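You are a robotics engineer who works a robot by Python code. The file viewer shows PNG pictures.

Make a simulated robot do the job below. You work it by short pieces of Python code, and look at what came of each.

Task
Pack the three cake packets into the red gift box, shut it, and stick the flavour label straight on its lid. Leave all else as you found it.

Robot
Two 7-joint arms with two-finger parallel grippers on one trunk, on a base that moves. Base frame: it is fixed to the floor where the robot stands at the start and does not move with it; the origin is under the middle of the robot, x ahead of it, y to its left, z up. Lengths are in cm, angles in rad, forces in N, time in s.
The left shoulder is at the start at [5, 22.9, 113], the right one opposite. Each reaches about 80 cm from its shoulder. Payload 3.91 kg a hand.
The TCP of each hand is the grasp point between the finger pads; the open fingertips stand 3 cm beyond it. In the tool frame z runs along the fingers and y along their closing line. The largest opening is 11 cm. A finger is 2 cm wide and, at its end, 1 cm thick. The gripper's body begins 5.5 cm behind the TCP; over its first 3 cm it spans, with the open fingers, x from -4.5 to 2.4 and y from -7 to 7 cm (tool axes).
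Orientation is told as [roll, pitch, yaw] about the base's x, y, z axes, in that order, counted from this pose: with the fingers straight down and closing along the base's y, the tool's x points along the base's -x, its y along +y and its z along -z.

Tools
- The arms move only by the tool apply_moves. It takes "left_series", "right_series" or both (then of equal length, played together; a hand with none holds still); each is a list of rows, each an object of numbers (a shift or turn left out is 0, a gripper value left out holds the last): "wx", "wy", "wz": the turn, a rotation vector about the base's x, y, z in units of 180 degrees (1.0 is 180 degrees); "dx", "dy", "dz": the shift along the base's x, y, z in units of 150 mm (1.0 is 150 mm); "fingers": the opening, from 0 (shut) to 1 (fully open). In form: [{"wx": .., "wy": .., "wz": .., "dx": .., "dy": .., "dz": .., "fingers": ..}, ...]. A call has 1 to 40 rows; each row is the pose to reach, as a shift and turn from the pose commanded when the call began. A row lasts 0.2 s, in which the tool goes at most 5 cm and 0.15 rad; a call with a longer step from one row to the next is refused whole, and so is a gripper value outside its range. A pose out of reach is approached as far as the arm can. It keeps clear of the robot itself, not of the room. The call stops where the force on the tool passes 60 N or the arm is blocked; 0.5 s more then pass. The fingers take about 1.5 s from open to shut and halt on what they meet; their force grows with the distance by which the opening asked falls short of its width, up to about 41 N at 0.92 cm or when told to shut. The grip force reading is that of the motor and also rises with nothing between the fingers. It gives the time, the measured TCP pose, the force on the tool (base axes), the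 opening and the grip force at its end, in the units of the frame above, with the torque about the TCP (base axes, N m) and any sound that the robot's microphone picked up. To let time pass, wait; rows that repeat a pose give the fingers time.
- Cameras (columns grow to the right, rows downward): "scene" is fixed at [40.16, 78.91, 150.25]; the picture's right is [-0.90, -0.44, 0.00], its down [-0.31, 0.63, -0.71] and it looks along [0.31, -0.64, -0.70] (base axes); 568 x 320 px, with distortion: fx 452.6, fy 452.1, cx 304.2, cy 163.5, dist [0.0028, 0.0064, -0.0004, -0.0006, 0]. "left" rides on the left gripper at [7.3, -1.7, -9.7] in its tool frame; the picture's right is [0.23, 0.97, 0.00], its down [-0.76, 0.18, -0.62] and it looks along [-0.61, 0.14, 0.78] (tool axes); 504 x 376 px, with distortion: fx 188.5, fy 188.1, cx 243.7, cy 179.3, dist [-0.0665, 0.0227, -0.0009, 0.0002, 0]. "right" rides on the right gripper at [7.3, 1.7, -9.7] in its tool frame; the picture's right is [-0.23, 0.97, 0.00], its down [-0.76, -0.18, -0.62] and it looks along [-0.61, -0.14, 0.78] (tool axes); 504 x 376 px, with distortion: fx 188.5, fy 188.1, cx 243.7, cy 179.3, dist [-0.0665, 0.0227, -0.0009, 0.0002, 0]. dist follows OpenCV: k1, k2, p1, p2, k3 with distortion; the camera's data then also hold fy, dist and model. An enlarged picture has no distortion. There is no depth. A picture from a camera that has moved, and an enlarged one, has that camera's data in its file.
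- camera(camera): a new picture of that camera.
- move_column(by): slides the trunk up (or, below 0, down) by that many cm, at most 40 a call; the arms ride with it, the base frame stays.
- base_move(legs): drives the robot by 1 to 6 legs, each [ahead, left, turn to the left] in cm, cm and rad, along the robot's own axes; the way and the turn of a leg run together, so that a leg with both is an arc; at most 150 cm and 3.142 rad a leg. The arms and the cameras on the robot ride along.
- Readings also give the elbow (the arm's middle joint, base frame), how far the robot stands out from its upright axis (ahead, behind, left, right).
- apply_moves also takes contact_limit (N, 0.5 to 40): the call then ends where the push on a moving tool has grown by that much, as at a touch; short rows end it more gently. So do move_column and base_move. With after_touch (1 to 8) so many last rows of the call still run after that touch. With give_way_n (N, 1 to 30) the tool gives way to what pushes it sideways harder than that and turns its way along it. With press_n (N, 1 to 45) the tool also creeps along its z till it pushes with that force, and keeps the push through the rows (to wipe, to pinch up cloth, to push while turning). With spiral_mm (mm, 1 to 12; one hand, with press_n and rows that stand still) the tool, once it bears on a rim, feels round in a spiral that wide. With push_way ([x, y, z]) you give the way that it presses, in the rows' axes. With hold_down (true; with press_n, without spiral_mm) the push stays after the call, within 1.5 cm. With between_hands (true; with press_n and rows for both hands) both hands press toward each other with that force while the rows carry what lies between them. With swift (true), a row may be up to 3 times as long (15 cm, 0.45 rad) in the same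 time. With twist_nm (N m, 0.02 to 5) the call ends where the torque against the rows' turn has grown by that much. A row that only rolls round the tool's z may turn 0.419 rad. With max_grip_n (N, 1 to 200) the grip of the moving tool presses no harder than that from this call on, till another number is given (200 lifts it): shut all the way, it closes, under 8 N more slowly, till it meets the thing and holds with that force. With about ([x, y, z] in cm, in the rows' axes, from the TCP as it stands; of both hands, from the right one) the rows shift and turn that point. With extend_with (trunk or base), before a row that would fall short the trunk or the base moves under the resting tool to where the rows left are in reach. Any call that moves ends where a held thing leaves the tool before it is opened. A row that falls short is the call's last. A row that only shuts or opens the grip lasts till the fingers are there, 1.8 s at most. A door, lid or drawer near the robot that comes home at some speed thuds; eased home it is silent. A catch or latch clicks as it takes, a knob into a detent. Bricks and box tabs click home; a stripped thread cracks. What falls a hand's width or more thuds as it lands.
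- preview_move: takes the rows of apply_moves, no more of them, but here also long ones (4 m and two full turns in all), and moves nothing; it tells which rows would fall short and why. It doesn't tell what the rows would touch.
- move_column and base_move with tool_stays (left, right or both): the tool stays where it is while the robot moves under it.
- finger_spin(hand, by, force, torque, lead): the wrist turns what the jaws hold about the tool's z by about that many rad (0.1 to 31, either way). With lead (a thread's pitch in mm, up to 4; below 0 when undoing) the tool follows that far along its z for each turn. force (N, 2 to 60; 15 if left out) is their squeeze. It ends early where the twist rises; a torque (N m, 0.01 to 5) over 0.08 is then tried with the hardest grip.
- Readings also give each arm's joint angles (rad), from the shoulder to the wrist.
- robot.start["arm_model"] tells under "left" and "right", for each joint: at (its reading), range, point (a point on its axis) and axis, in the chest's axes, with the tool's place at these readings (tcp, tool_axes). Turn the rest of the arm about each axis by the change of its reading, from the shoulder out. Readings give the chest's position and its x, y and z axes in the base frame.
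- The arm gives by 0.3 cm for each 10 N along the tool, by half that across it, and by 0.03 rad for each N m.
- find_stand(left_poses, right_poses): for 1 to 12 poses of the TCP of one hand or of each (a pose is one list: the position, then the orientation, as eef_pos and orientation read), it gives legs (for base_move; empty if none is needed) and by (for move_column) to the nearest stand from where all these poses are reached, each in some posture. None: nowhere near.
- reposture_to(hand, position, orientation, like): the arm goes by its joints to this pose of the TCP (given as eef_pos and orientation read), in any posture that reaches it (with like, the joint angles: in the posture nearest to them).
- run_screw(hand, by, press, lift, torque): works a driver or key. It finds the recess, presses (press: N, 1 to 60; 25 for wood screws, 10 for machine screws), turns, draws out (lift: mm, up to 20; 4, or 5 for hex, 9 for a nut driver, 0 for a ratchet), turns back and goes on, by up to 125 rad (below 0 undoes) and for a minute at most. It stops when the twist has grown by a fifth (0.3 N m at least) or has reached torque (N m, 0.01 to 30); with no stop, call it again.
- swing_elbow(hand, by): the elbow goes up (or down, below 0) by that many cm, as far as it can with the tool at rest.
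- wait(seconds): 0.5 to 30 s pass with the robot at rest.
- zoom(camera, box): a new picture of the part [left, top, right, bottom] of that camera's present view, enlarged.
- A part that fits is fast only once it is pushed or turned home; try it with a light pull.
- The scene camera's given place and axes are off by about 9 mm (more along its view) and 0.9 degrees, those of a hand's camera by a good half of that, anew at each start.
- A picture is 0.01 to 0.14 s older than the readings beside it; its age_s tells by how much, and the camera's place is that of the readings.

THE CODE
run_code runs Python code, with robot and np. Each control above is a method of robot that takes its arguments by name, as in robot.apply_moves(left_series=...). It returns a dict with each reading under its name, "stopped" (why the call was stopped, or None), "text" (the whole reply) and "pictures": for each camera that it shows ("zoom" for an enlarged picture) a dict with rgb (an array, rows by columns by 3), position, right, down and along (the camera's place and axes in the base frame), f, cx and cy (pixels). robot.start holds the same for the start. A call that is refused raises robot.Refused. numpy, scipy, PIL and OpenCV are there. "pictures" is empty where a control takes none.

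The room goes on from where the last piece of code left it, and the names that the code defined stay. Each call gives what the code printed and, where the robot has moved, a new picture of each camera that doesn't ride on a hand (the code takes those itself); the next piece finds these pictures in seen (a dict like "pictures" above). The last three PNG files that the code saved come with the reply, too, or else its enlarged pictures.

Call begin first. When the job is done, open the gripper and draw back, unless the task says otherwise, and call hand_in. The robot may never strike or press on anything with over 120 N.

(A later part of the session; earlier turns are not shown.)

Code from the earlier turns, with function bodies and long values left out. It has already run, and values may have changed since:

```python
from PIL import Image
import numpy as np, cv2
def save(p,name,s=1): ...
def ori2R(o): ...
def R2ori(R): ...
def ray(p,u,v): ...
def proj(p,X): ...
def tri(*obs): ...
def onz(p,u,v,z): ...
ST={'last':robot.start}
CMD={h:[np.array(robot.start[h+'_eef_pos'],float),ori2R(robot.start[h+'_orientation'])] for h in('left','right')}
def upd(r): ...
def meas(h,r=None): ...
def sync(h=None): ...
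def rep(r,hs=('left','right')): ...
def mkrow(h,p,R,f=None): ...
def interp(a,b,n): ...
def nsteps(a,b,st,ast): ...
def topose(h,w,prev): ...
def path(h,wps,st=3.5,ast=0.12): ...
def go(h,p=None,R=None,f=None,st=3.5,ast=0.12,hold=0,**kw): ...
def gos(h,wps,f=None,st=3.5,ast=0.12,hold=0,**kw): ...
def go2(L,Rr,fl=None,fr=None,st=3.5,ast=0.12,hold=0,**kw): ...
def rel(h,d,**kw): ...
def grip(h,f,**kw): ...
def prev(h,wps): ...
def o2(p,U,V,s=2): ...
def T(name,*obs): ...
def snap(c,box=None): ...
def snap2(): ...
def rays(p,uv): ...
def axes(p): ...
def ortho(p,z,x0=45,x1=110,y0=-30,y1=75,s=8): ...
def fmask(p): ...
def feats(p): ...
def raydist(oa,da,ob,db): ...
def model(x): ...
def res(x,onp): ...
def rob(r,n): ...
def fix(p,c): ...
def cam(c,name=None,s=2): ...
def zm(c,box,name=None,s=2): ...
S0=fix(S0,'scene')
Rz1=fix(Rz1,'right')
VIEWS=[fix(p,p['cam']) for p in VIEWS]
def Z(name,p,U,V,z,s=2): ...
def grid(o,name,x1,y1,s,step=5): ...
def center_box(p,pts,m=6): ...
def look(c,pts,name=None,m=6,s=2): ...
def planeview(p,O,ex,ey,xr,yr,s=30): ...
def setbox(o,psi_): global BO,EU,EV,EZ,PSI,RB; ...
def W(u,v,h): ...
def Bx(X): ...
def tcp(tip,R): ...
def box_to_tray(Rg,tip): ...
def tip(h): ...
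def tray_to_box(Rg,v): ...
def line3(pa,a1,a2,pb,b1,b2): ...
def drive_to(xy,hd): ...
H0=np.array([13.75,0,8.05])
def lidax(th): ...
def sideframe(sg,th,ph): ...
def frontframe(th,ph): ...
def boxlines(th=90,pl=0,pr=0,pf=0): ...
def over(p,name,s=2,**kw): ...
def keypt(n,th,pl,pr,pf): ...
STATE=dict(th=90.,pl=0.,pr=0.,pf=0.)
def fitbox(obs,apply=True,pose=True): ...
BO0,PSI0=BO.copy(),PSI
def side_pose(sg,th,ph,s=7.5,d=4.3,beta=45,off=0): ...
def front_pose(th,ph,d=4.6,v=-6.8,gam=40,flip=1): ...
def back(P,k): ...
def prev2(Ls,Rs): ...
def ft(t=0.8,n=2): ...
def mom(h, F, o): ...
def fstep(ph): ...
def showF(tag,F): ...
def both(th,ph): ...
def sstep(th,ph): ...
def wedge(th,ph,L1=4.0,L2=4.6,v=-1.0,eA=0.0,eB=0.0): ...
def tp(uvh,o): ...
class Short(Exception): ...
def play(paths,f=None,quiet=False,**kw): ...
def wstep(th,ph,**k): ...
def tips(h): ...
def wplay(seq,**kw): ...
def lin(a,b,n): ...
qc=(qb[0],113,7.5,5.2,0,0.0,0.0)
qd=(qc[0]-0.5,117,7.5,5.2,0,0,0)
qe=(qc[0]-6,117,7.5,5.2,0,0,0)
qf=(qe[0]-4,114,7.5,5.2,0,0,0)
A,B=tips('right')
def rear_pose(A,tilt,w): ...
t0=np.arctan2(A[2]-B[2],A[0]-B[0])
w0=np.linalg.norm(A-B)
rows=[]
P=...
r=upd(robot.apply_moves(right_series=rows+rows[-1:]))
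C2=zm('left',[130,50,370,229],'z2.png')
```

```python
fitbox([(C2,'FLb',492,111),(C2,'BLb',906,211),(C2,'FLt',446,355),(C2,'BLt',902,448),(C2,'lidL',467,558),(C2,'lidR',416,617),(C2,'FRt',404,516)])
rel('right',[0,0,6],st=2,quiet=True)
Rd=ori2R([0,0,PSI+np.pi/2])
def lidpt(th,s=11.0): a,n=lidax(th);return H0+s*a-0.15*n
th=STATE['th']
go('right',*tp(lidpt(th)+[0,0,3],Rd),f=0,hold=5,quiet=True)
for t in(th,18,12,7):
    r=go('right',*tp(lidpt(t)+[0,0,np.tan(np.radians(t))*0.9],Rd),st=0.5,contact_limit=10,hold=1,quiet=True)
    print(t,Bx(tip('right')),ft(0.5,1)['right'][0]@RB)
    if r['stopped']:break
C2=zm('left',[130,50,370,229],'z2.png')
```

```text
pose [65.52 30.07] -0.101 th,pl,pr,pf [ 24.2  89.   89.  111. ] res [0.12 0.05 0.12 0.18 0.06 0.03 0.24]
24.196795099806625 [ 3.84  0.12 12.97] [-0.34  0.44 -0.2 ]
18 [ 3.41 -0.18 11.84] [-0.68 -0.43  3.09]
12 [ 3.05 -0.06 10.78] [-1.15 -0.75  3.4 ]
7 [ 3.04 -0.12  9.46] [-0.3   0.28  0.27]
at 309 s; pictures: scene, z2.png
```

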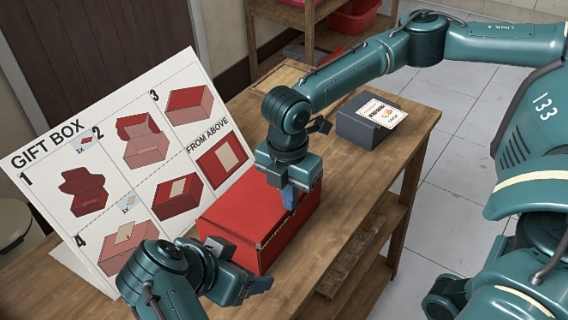

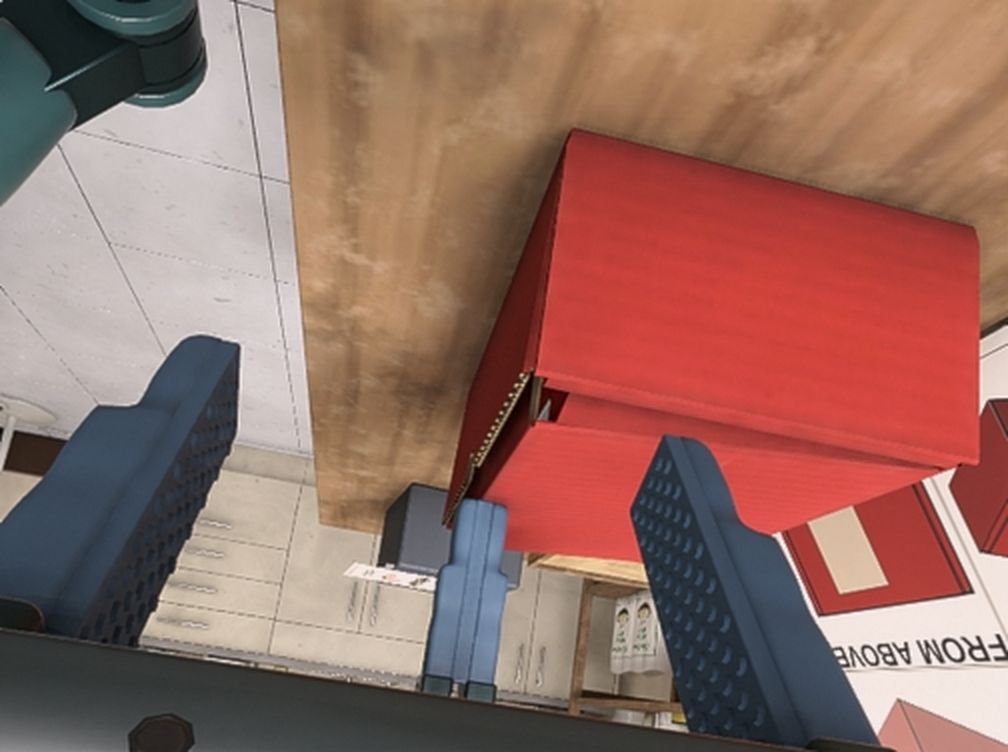

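```python
fitbox([(C2,'FLb',571,128),(C2,'BLb',977,227),(C2,'FLt',533,374),(C2,'BLt',975,464),(C2,'lidL',536,421),(C2,'FRt',444,527)])
print(Bx(tip('right')))
rel('right',[0,0,2],st=1,quiet=True)
C2=zm('left',[170,50,410,229]);over(C2,'z2.png',**STATE)
C1=cam('right');over(C1,'z1.png',**STATE)
```

```text
pose [67.96 29.88] -0.108 th,pl,pr,pf [  4.91  89.    89.   111.  ] res [0.08 0.04 0.14 0.17 0.02 0.07]
[ 0.59 -0.17  9.48]
at 309 s; pictures: scene, z2.png, z1.png
```

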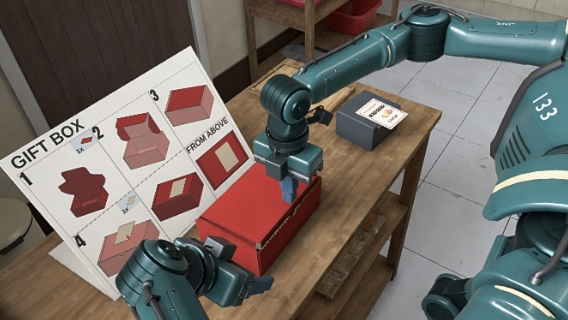

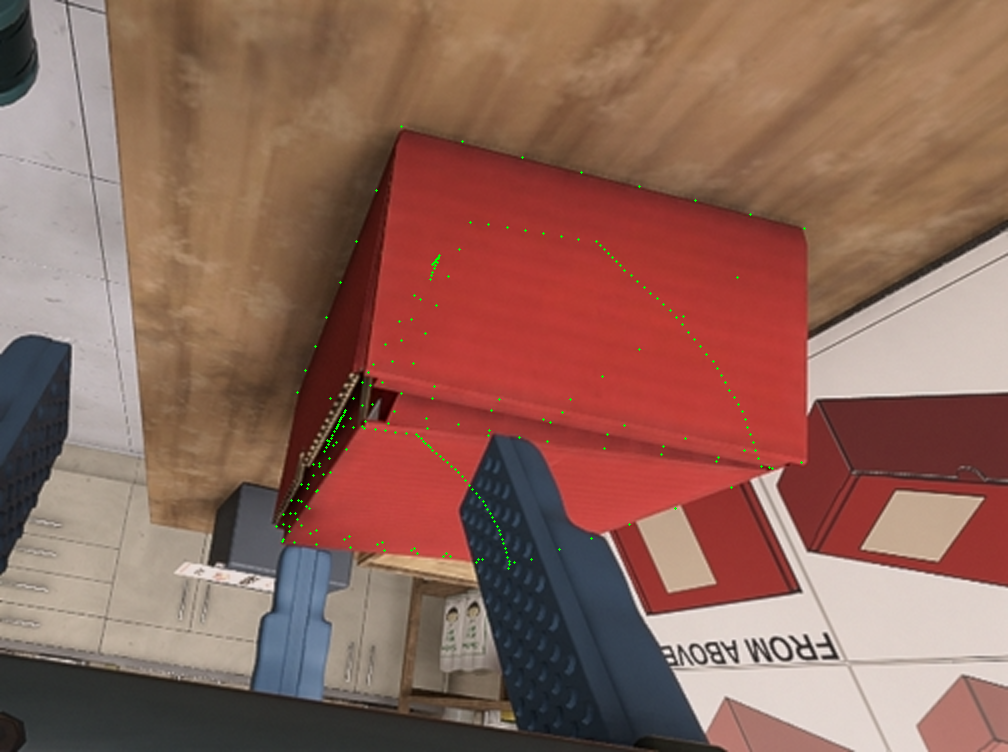

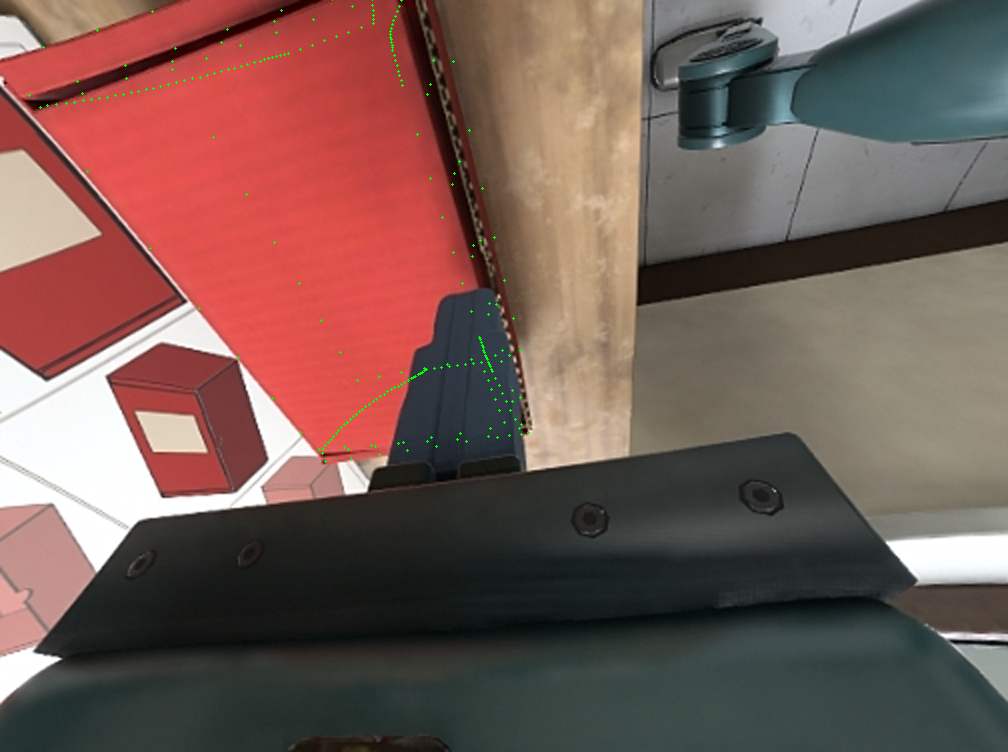

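```python
go('right',*tp((3.8,0,11),Rd),quiet=True,hold=1)
r=go('right',*tp((3.6,0,8.1),Rd),st=0.5,contact_limit=10,hold=1)
print(Bx(tip('right')),ft(0.5,1)['right'][0]@RB)
rel('right',[0,0,3],st=1,quiet=True,hold=2)
STATE.update(th=0,pf=90)
C2=zm('left',[200,60,410,217],'z2.png')
zm('scene',[185,150,335,285],'z3.png');
```

```text
t=311.8 stopped=None
 right pos=[71.77, 29.36, 89.06] ori=[-0.001, -0.002, 1.471] F=[0.8, 1.3, 2.9] T=[-0.02, -0.05, -0.02] w=0.0 gf=6.8 elbow=[54.99, 4.62, 111.11] 
  right joints allow a turn about the tool's z of: [3.491, -2.443]
[ 3.85 -0.1   8.06] [1.54 0.43 2.23]
at 314 s; pictures: scene, z2.png, z3.png
```

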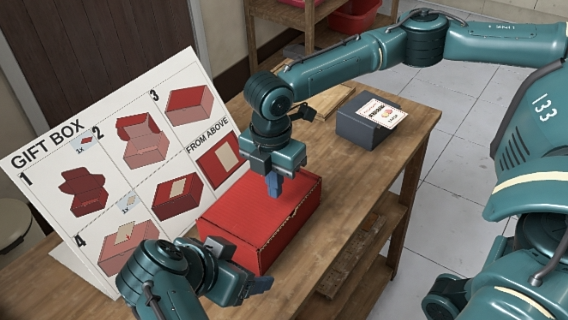

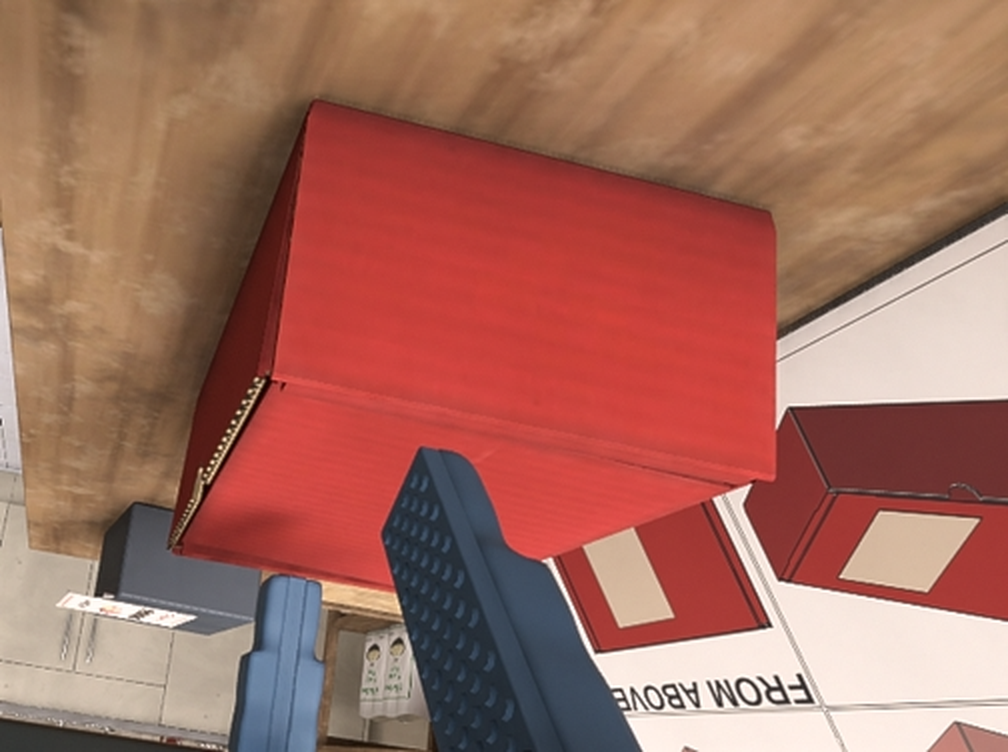

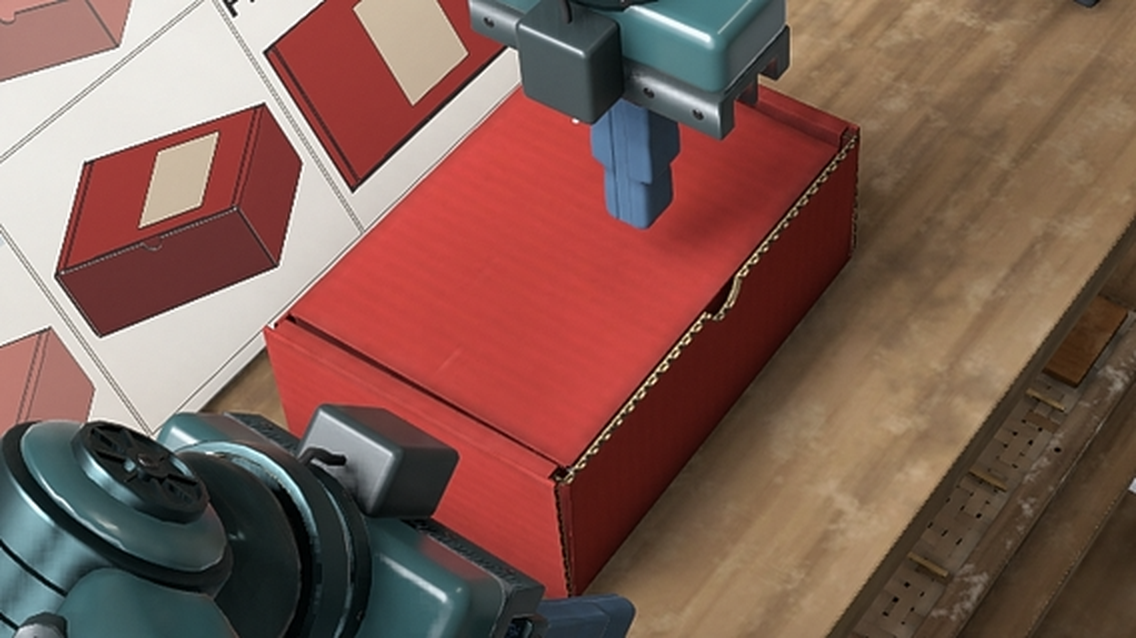

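```python
gos('right',[tp((2,-4,18),Rd),([57,2,102],[0,-0.2,0.6]),([57,-5,99],[0,-0.1,-0.1])],f=8/11,hold=2)
LAB=[[57,-11,85],[59.5,-2,85],[70,-4,85],[68,-14,85],[74,-4,85],[71,-16,85],[60,-1,78]]
D1=look('right',LAB,'z1.png')
Rv=ori2R([0,0,PSI0])
wpl=[tp((0,17,20),[0,-0.5,PSI-1.2]),tp((8,8,18),[0,-0.1,PSI-0.4]),tp((15.9,0,14),Rv),tp((15.9,0,5.5),Rv),tp((10.7,0,5.5),Rv)]
prev('left',wpl)
```

```text
t=317.5 stopped=None
 right pos=[56.98, -5.05, 98.85] ori=[-0.001, -0.102, -0.102] F=[0.1, -0.4, 0.7] T=[-0.01, 0.01, -0.01] w=7.94 gf=0.1 elbow=[36.62, -28.64, 115.15] 
  right joints allow a turn about the tool's z of: [1.92, -4.014]
every row is in reach
at 317 s; pictures: scene, z1.png
```

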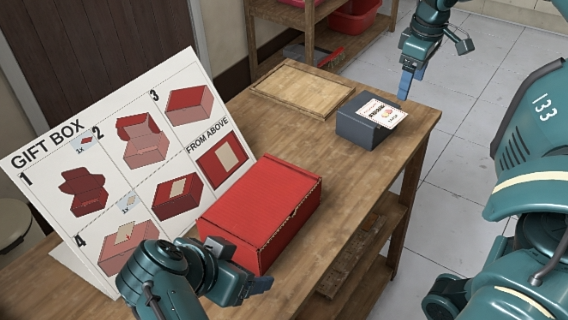

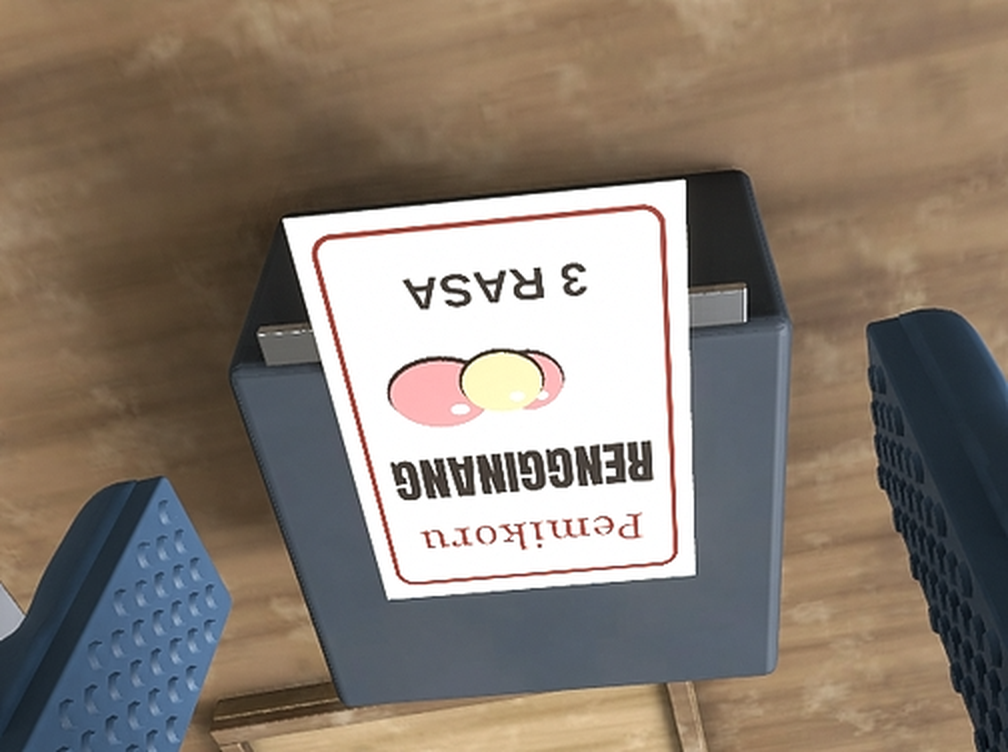

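```python
X,e=tri((S0,190,46),(VIEWS[11],298,368));print('board top R',Bx(X),e,'foot',Bx([[89.97,55.47,78],[85.51,14.34,78]]))
Xb=Bx(X);lean=(Xb[0]-19.2)/Xb[2];print('board u at h=14:',19.2+14*lean,' at h=20:',19.2+20*lean)
if 19.2+14*lean>15.9+4.5+1.5:
    for w in wpl[:3]:
        r=go('left',*w,quiet=True);print(Bx(r['left_elbow']))
    go('left',*wpl[3],st=1.5,contact_limit=5,hold=1)
    zm('scene',[165,130,335,285],'z3.png');
```

```text
board top R [ 33.68 -13.74  26.35] [0.06 0.06] foot [[ 19.13  27.81   0.  ]
 [ 19.12 -13.56   0.  ]]
board u at h=14: 26.890272748536763  at h=20: 30.18610392648109
[-30.56  41.36  36.51]
[-15.19  30.68  39.47]
[-8.82 16.9  37.69]
t=325.8 stopped=None
 left pos=[83.48, 28.2, 86.68] ori=[0.001, 0.002, -0.131] F=[-0.1, 0.7, 0.4] T=[-0.01, -0.01, 0.01] w=8.03 gf=0.0 elbow=[60.98, 47.16, 111.02] 
  left joints allow a turn about the tool's z of: [3.491, -2.269]
at 326 s; pictures: scene, z3.png
```

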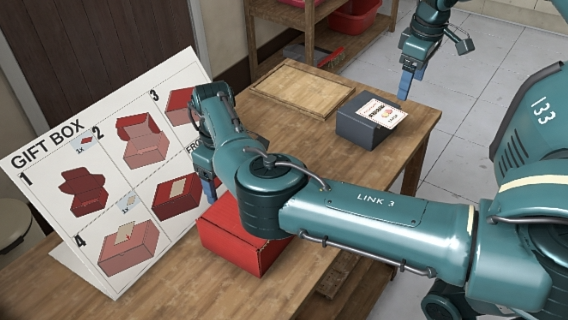

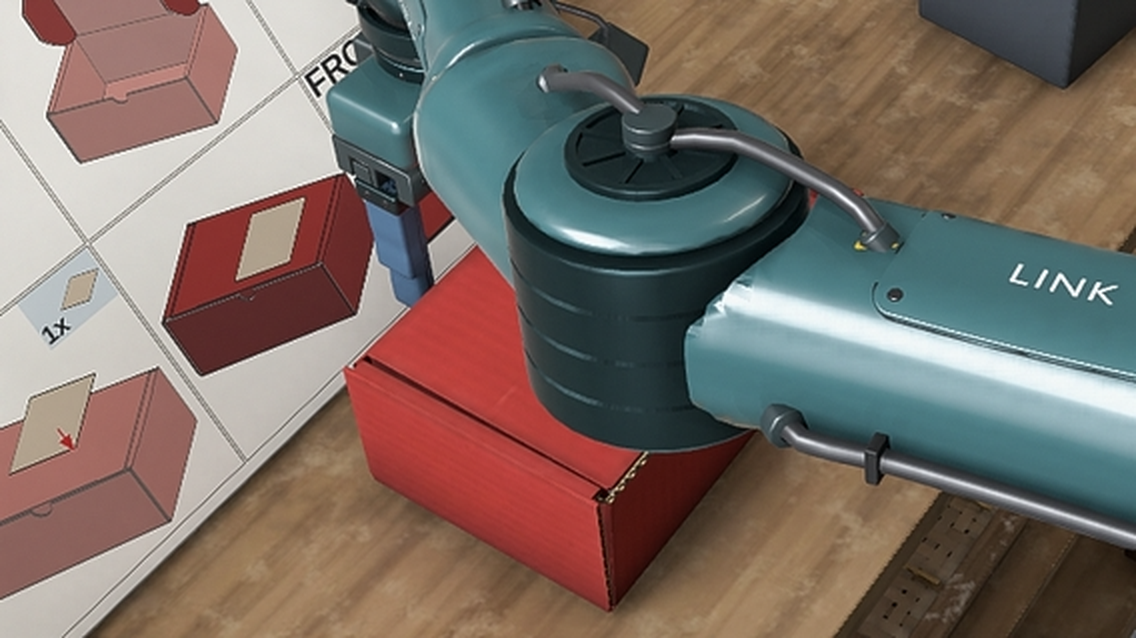

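```python
setbox(BO0,PSI0)
go('left',*tp((15.0,0,5.5),Rv),st=0.5,contact_limit=6,hold=1)
go('left',*tp((16,0,6),Rv),st=0.5,quiet=True)
gos('left',[tp((16,0,14),Rv),tp((6,3,19),[0,0.0,PSI-0.2])],hold=3)
STATE.update(th=-1,pf=90,pl=89,pr=89)
BOXC=[W(u,v,h) for u in(0,14) for v in(-11,11) for h in(0,8.2)]
E1=look('left',BOXC);over(E1,'z1.png',**STATE)
go('right',[57,-19,92],[0.5,-0.35,0.3],hold=3)
D2=look('right',LAB,'z2.png')
```

```text
t=328.4 stopped=None
 left pos=[78.54, 28.6, 86.55] ori=[0.001, -0.002, -0.132] F=[0.1, -0.1, 0.9] T=[0.0, -0.04, -0.03] w=8.03 gf=0.1 elbow=[60.35, 51.67, 111.7] 
  left joints allow a turn about the tool's z of: [3.84, -2.094]
t=331.5 stopped=None
 left pos=[70.08, 32.57, 100.08] ori=[0.002, -0.001, -0.328] F=[-0.4, -0.1, -0.8] T=[-0.01, 0.02, -0.01] w=8.03 gf=0.2 elbow=[57.32, 59.87, 118.58] 
  left joints allow a turn about the tool's z of: [3.84, -2.094]
t=333.6 stopped=None
 right pos=[57.11, -19.05, 91.93] ori=[0.504, -0.353, 0.3] F=[-0.6, 0.5, -0.6] T=[0.01, 0.02, 0.02] w=7.94 gf=0.1 elbow=[24.92, -30.92, 113.46] 
  right joints allow a turn about the tool's z of: [3.316, -2.443]
at 334 s; pictures: scene, z1.png, z2.png
```

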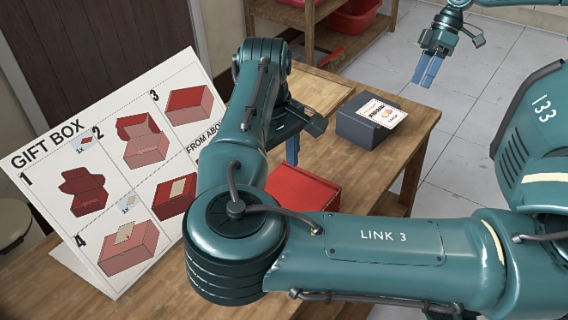

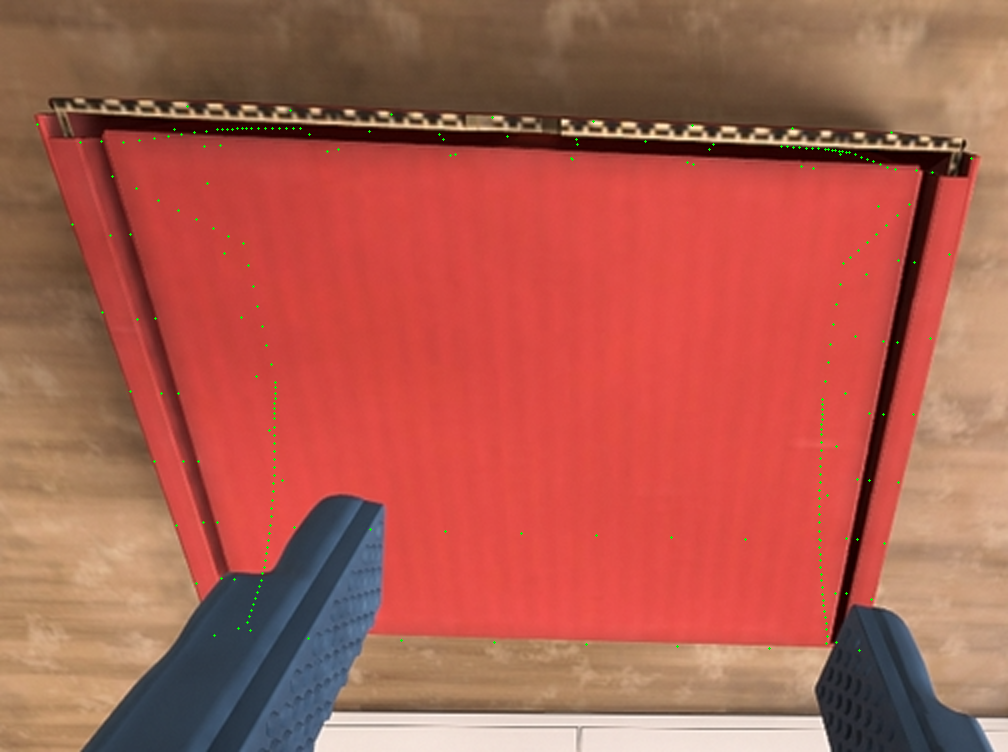

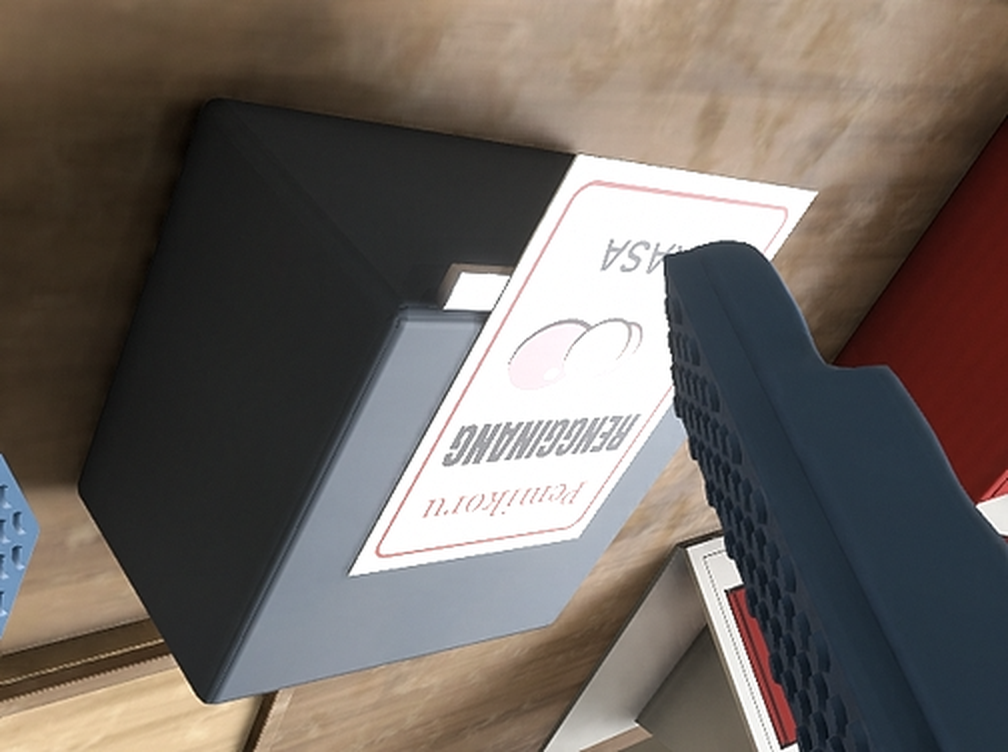

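```python
lFR=T('FR',(D1,281,217),(D2,578,153),(Rz1,418,68))
lFL=T('FL',(D1,686,180),(D2,819,192),(Rz1,641,69))
lBR=T('BR',(D1,387,600),(D2,348,576),(Rz1,429,324))
lBL=T('BL',(D1,695,575),(D2,580,536),(Rz1,613,324))
pe=T('peel R',(D1,258,331),(D2,458,272),(Rz1,389,141))
df=T('disp front R top',(D1,234,374),(D2,402,313))
db=T('disp back R top',(D1,343,704),(D2,212,701))
lc=(lFR+lFL+lBR+lBL)/4;ld=(lBR+lBL-lFR-lFL)/2;lw=(lFL+lBL-lFR-lBR)/2
print(lc,np.linalg.norm(ld),np.linalg.norm(lw),np.arctan2(ld[1],ld[0]),np.arctan2(-lw[0],lw[1]))
ldn=ld/np.linalg.norm(ld);print('overhang',(pe-lFR)@ldn,(df-lFR)@ldn)
```

```text
FR [ 57.57 -10.11  85.32] [0.07 0.06 0.12]
FL [59.43 -2.68 85.38] [0.08 0.07 0.13]
BR [ 67.32 -12.56  85.33] [0.04 0.04 0.07]
BL [69.14 -5.12 85.38] [0.06 0.08 0.11]
peel R [ 59.7  -11.84  85.16] [0.1  0.07 0.16]
disp front R top [ 60.35 -12.78  85.12] [0.02 0.02]
disp back R top [ 70.56 -15.4   85.19] [0.04 0.04]
[63.37 -7.62 85.35] 10.033745580408524 7.659506347451355 -0.24657800678316497 -0.24230475094556753
overhang 2.492699164372135 3.3463039250943476
at 334 s; pictures: none, as the robot has not moved
```

```python
go('left',*tp((2,17,20),[0,-0.2,PSI-0.5]),quiet=True)
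go('right',[55,-16,98],[0.2,-0.4,0.1],quiet=True)
r=drive_to(W(-47,-19,0)[:2],PSI)
LH=-0.245
def lab_R(hd,al=0.0):
    z=np.array([np.cos(hd)*np.cos(al),np.sin(hd)*np.cos(al),-np.sin(al)]);x=np.array([-np.sin(hd),np.cos(hd),0]);return np.stack([x,np.cross(z,x),z],1)
Rl=lab_R(LH);lf=(lFR+lFL)/2;lf[2]=85.33
GD=1.4
PG=(tcp(lf+GD*Rl[:,2],Rl),Rl)
Rq=lab_R(PSI,np.radians(12));PP=(tcp(W(3.4,0,10.0),Rq),Rq)
wpr=[([50,-14,95],[0.5,-0.9,-0.2]),(back(PG,7)[0]+[0,0,3],Rl),back(PG,5)]
prev('right',wpr+[PG,(PG[0]+[-3,1,6],Rl),(PP[0]+[0,0,5],Rq),PP,back(PP,5)])
print(CMD['right'][0],R2ori(Rl))
```

```text
None [14.4, 17.48, -0.122] [45.4, 29.5, 57.9, 60.1]
right hand would fall short: row 3, 6 (row 3: the arm would meet the robot's body; short by 0.8 cm and 0.0 rad; another posture of the arm reaches the last pose; with extend_with the robot looks for a place from which the rows are in reach)
[ 47.39 -21.79  97.92] [ 1.57  0.   -1.82]
at 338 s; pictures: scene
```

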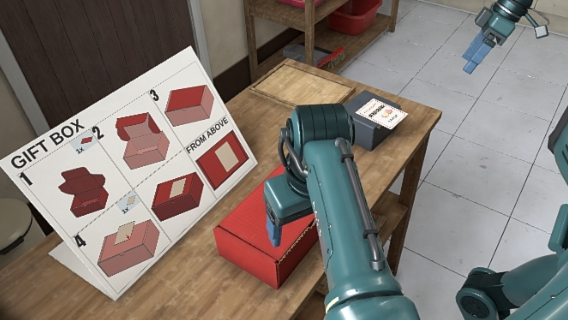

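```python
def P6(P): return [float(a) for a in list(P[0])+list(R2ori(P[1]))]
Lp=tp((10.5,0,8.2),[0,-0.15,PSI-1.0])
print(robot.find_stand(right_poses=[P6(q) for q in(back(PG,6),PG,(PP[0]+[0,0,5],Rq),PP,back(PP,5))],left_poses=[P6(Lp)])['text'])
print(robot.find_stand(right_poses=[P6(q) for q in(back(PG,6),PG)])['text'])
print(ST['last']['right_joint angles'],ST['last']['right_elbow'])
for wps in ([wpr[0],wpr[1],back(PG,4),PG],[wpr[0],wpr[1],back(PG,3),PG,(PG[0]+[0,1,6],Rl),(PP[0]+[0,0,2],Rq),PP,back(PP,3)]):
    prev('right',wps)
```

```text
legs: [[0.0, 7.5, 0.0], [0.0, 0.0, -0.262]]
by: -10.0
legs: []
by: 0.0
[1.405, 1.66, -1.396, 2.192, 1.67, -1.131, 0.248] [12.41, -36.52, 115.04]
every row is in reach
right hand would fall short: row 6 (row 6: the arm would meet the robot's body; short by 29.2 cm and 0.227 rad; another posture of the arm reaches the last pose; with extend_with the robot looks for a place from which the rows are in reach)
at 338 s; pictures: scene
```

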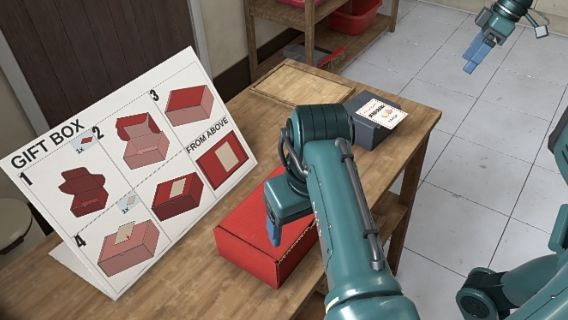

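```python
go2((CMD['left'][0]+[3,0,8],None),(CMD['right'][0]+[3,0,8],None),quiet=True)
r=upd(robot.move_column(by=-10));sync();print(r['stopped'],r['chest position'])
r=drive_to(W(-49,-13,0)[:2],PSI)
wpr=[([50,-11,94],[0.5,-0.9,-0.2]),(back(PG,7)[0]+[0,0,3],Rl),back(PG,5)]
prev('right',wpr+[PG,(PG[0]+[-3,1,7],Rl),(PP[0]+[0,0,5],Rq),PP,back(PP,5)])
prev('left',[tp((10.5,0,14),[0,-0.15,PSI-1.0]),Lp])
print(CMD['left'][0],CMD['right'][0])
```

```text
None [14.67, 17.58, 104.67]
None [13.55, 23.19, -0.124] [48.4, 29.5, 56.5, 59.9]
right hand would fall short: row 2, 3 (row 2: joint 4 at its end (1 is at the shoulder); short by 5.9 cm and 1.082 rad; another posture of the arm reaches the last pose; with extend_with the robot looks for a place from which the rows are in reach)
every row is in reach
[62.05 47.42 98.85] [ 49.73 -16.04  95.96]
at 343 s; pictures: scene
```

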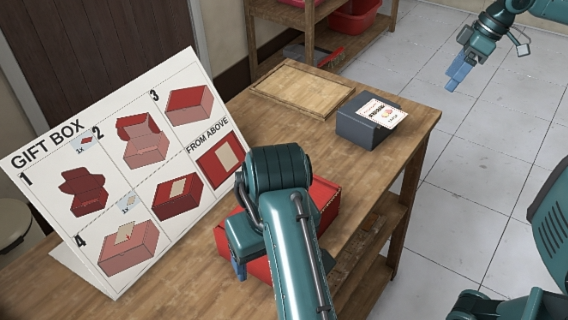

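```python
r=upd(robot.base_move(legs=[[-5,0,0]]));sync();print(r['robot x, y, heading'])
wpr=[([51,-11,94],[0.5,-0.9,-0.2]),(back(PG,5)[0]+[0,0,3],Rl),back(PG,4)]
prev('right',wpr+[PG,(PG[0]+[-3,1,4],Rl),(PG[0]+[0,4,8],Rl),(PP[0]+[0,0,5],Rq),PP,back(PP,5)])
Lp=tp((10.5,0,8.2),[0,-0.35,PSI-0.8])
prev('left',[tp((10.5,0,14),Lp[1]),Lp])
```

```text
[8.81, 24.12, -0.127]
every row is in reach
every row is in reach
at 344 s; pictures: scene
```

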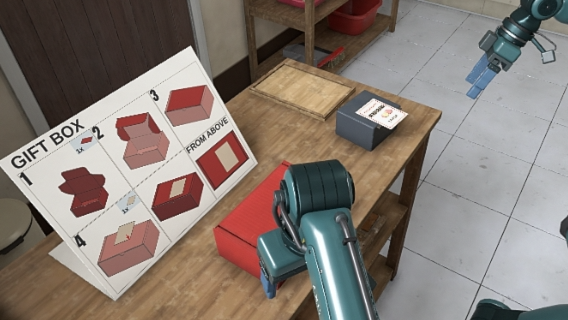

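```python
gos('right',wpr,f=2.4/11,hold=3)
def mark(p,pts,name,s=2):
    im=cv2.resize(p['rgb'],None,fx=s,fy=s,interpolation=cv2.INTER_CUBIC)
    for q in (proj(p,pts)+0.5)*s-0.5: cv2.drawMarker(im,(int(round(q[0])),int(round(q[1]))),(0,255,0),0,9)
    Image.fromarray(im).save(name)
D3=zm('right',[150,40,370,209]);mark(D3,[lFR,lFL,lBR,lBL],'z1.png')
mark(zm('scene',[340,75,460,150]),[lFR,lFL,lBR,lBL],'z2.png')
print(tip('right'))
```

```text
t=348.4 stopped=None
 right pos=[52.88, -4.93, 85.35] ori=[1.569, -0.005, -1.816] F=[0.2, 1.3, -1.3] T=[-0.01, 0.0, 0.01] w=2.36 gf=0.1 elbow=[13.47, -22.07, 83.51] 
  right joints allow a turn about the tool's z of: [1.222, -6.283]
[55.79 -5.66 85.34]
at 348 s; pictures: scene, z1.png, z2.png
```

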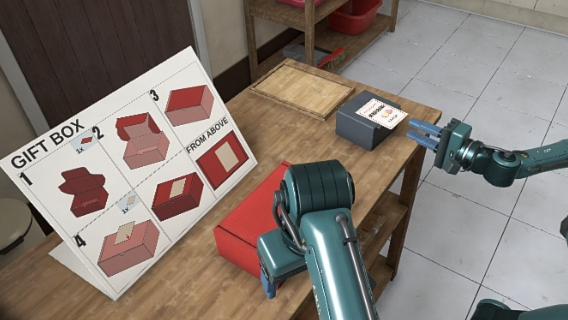

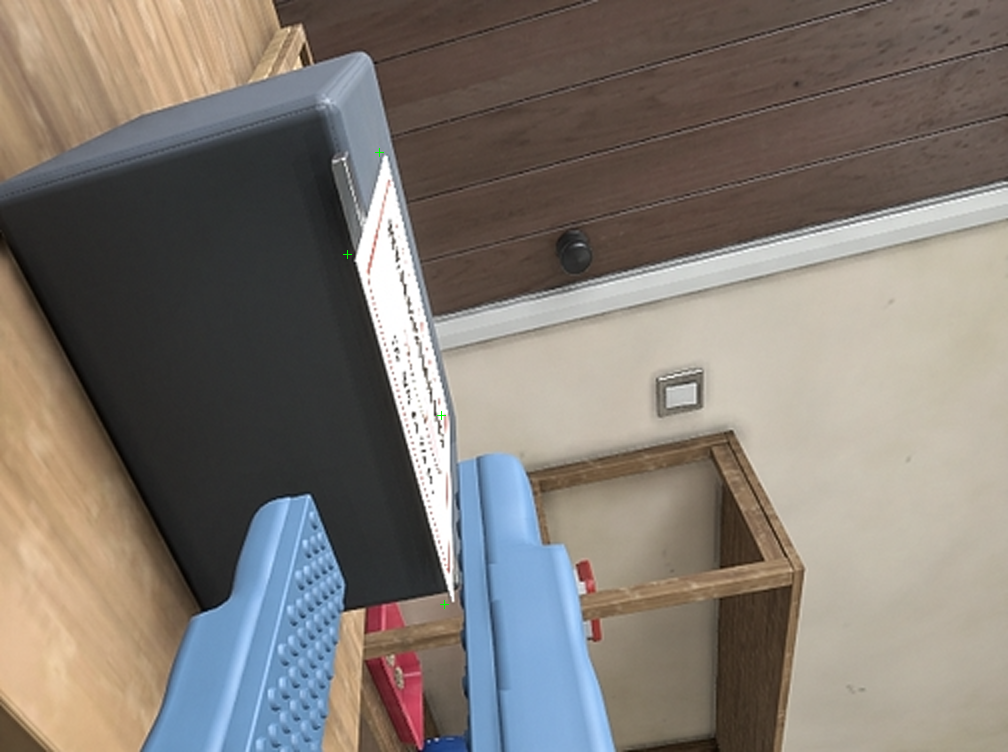

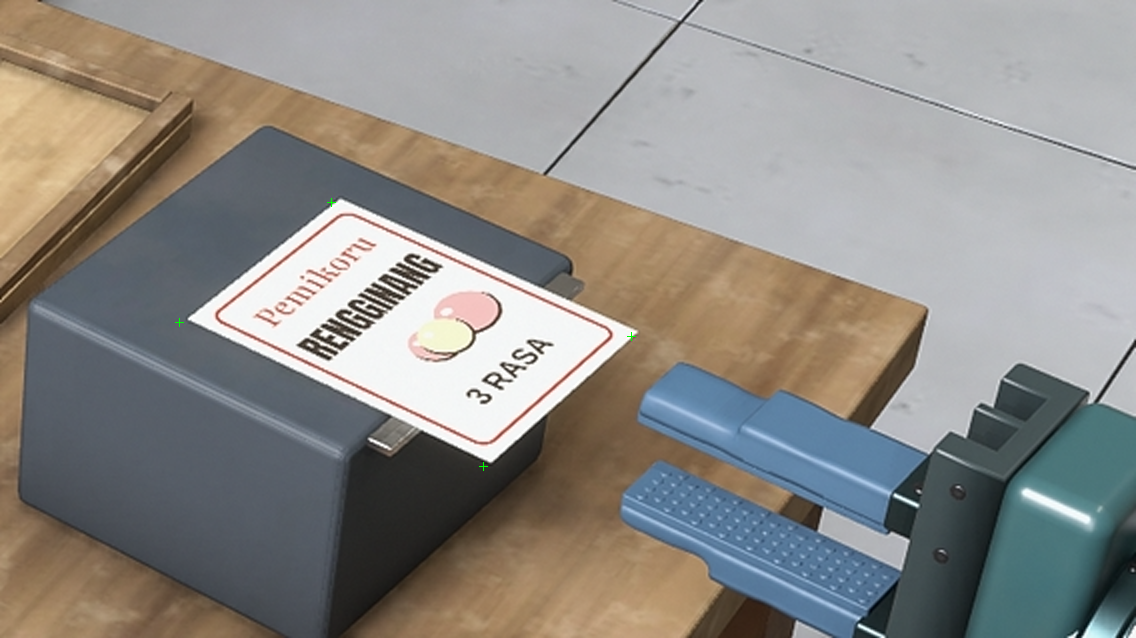

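```python
lf[2]=85.47;GD=1.5
PG=(tcp(lf+GD*Rl[:,2],Rl),Rl)
go('right',*PG,st=0.8,contact_limit=4,hold=2,f=2.0/11)
print(tip('right'))
D4=zm('right',[150,40,370,209],'z1.png')
grip('right',0,max_grip_n=15)
print(ft()['right'])
D5=zm('right',[150,40,370,209],'z3.png')
zm('scene',[340,75,460,150],'z2.png');
```

```text
t=350.6 stopped=None
 right pos=[57.05, -5.88, 85.35] ori=[1.563, 0.003, -1.818] F=[-0.2, 0.4, -0.2] T=[0.0, -0.03, 0.0] w=2.08 gf=0.0 elbow=[14.61, -18.77, 80.39] 
  right joints allow a turn about the tool's z of: [1.222, -6.283]
[59.96 -6.61 85.33]
t=355.8 stopped=None
 right pos=[56.8, -6.0, 85.53] ori=[1.573, -0.005, -1.816] F=[-0.7, 0.0, 2.6] T=[0.05, -0.1, -0.02] w=0.0 gf=6.9 elbow=[14.61, -18.77, 80.39] 
  right joints allow a turn about the tool's z of: [1.222, -6.283]
[array([-0.11, -0.25,  2.92]), array([ 0.01, -0.08,  0.01])]
at 357 s; pictures: scene, z1.png, z3.png, z2.png
```

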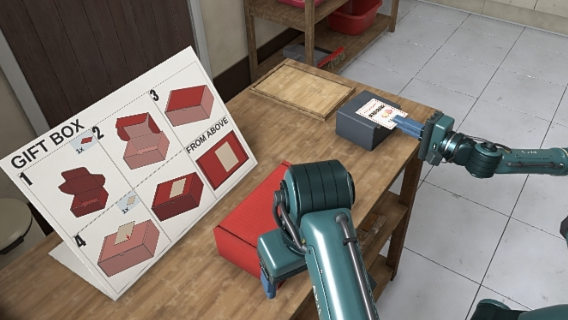

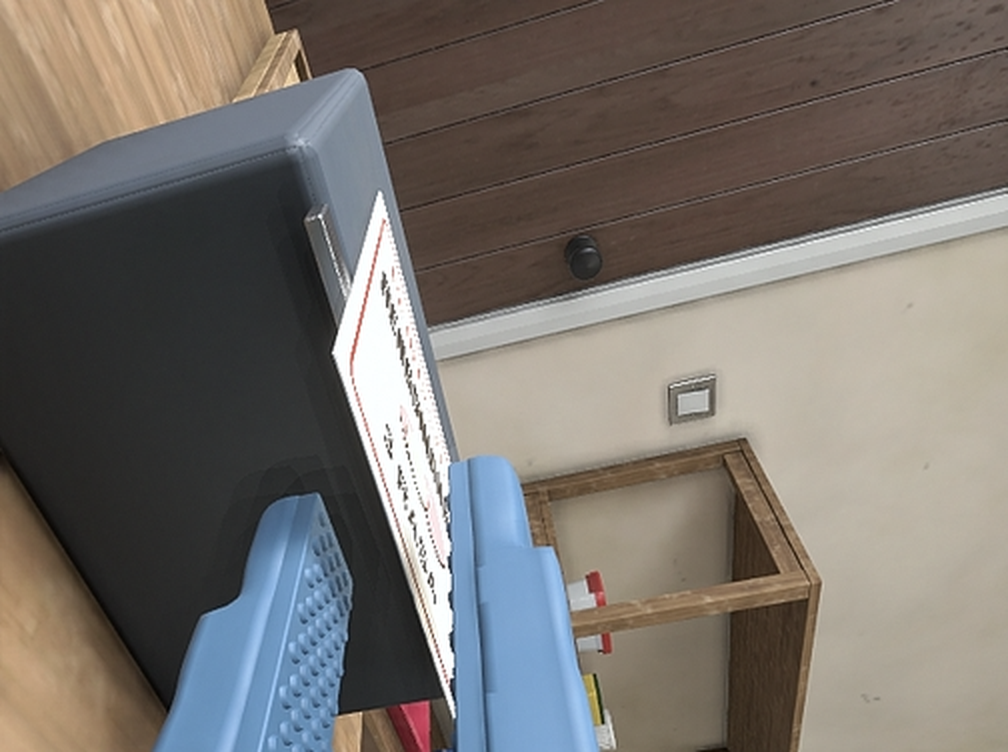

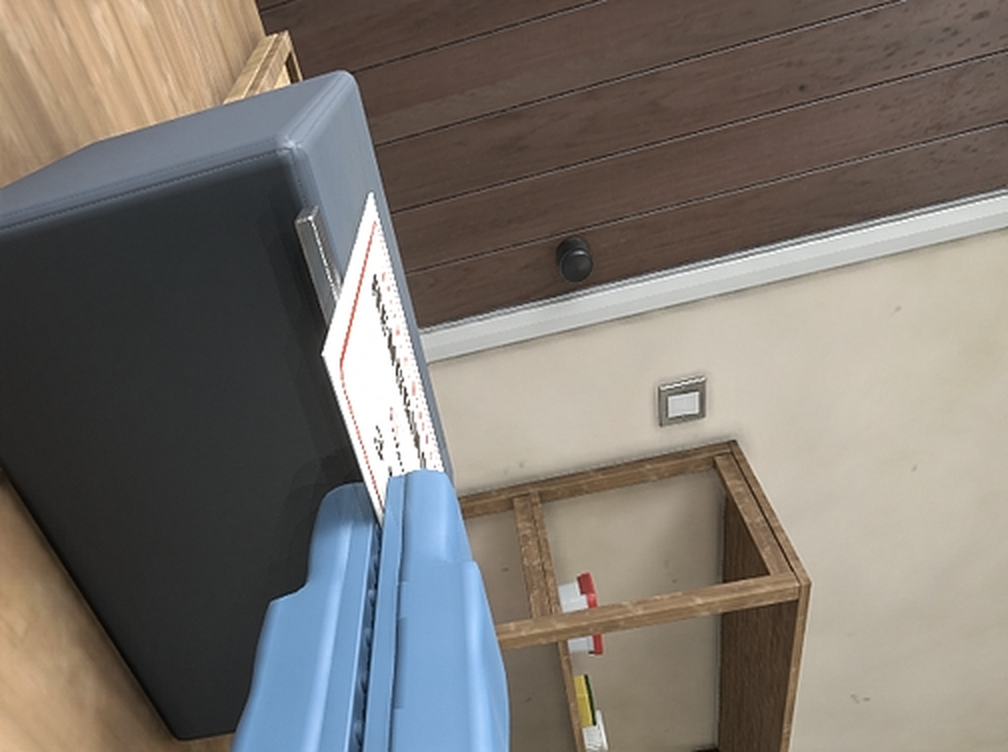

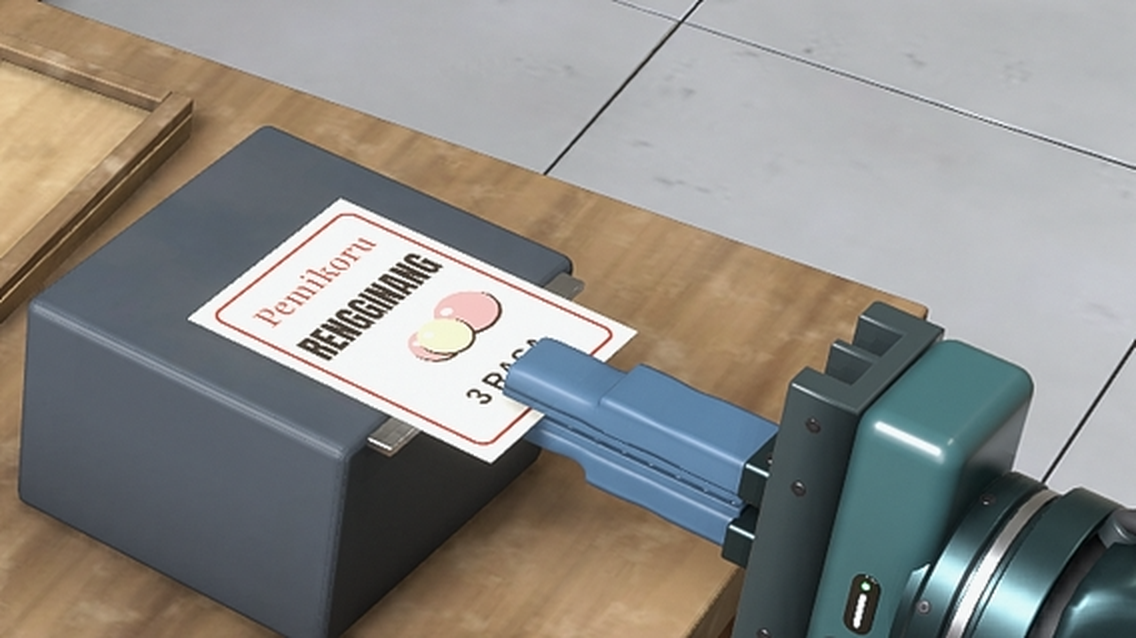

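```python
p0=CMD['right'][0].copy()
for k,(b,u) in enumerate([(0.0,0.1),(0.15,0.2),(0.35,0.35),(0.7,0.6),(1.5,1.0)]):
    r=go('right',p0-b*Rl[:,2]+u*EZ,st=0.2,contact_limit=12,hold=1,quiet=True)
    F=ft(0.5,1)['right'];print(b,u,F[0],F[1],ST['last']['right_grip_width'],ST['last']['right_finger_force'],[l for l in r['text'].split('\n') if 'sound' in l or 'heard' in l])
    if r['stopped']:break
D5=zm('right',[150,40,370,209],'z3.png')
zm('scene',[340,75,460,150],'z2.png');
```

```text
0.0 0.1 [0.39 0.25 1.05] [0.02 0.   0.01] 0.0 7.1 []
0.15 0.2 [-0.04 -0.47  0.32] [0.01 0.03 0.01] 0.0 7.4 []
0.35 0.35 [-0.05 -0.18 -0.33] [ 0.04 -0.01  0.04] 0.0 6.8 []
0.7 0.6 [ 0.08 -0.02 -0.02] [-0.02  0.02  0.02] 0.0 6.9 []
1.5 1.0 [ 0.   -0.08 -0.3 ] [-0.01 -0.01  0.  ] 0.0 7.5 []
at 364 s; pictures: scene, z3.png, z2.png
```

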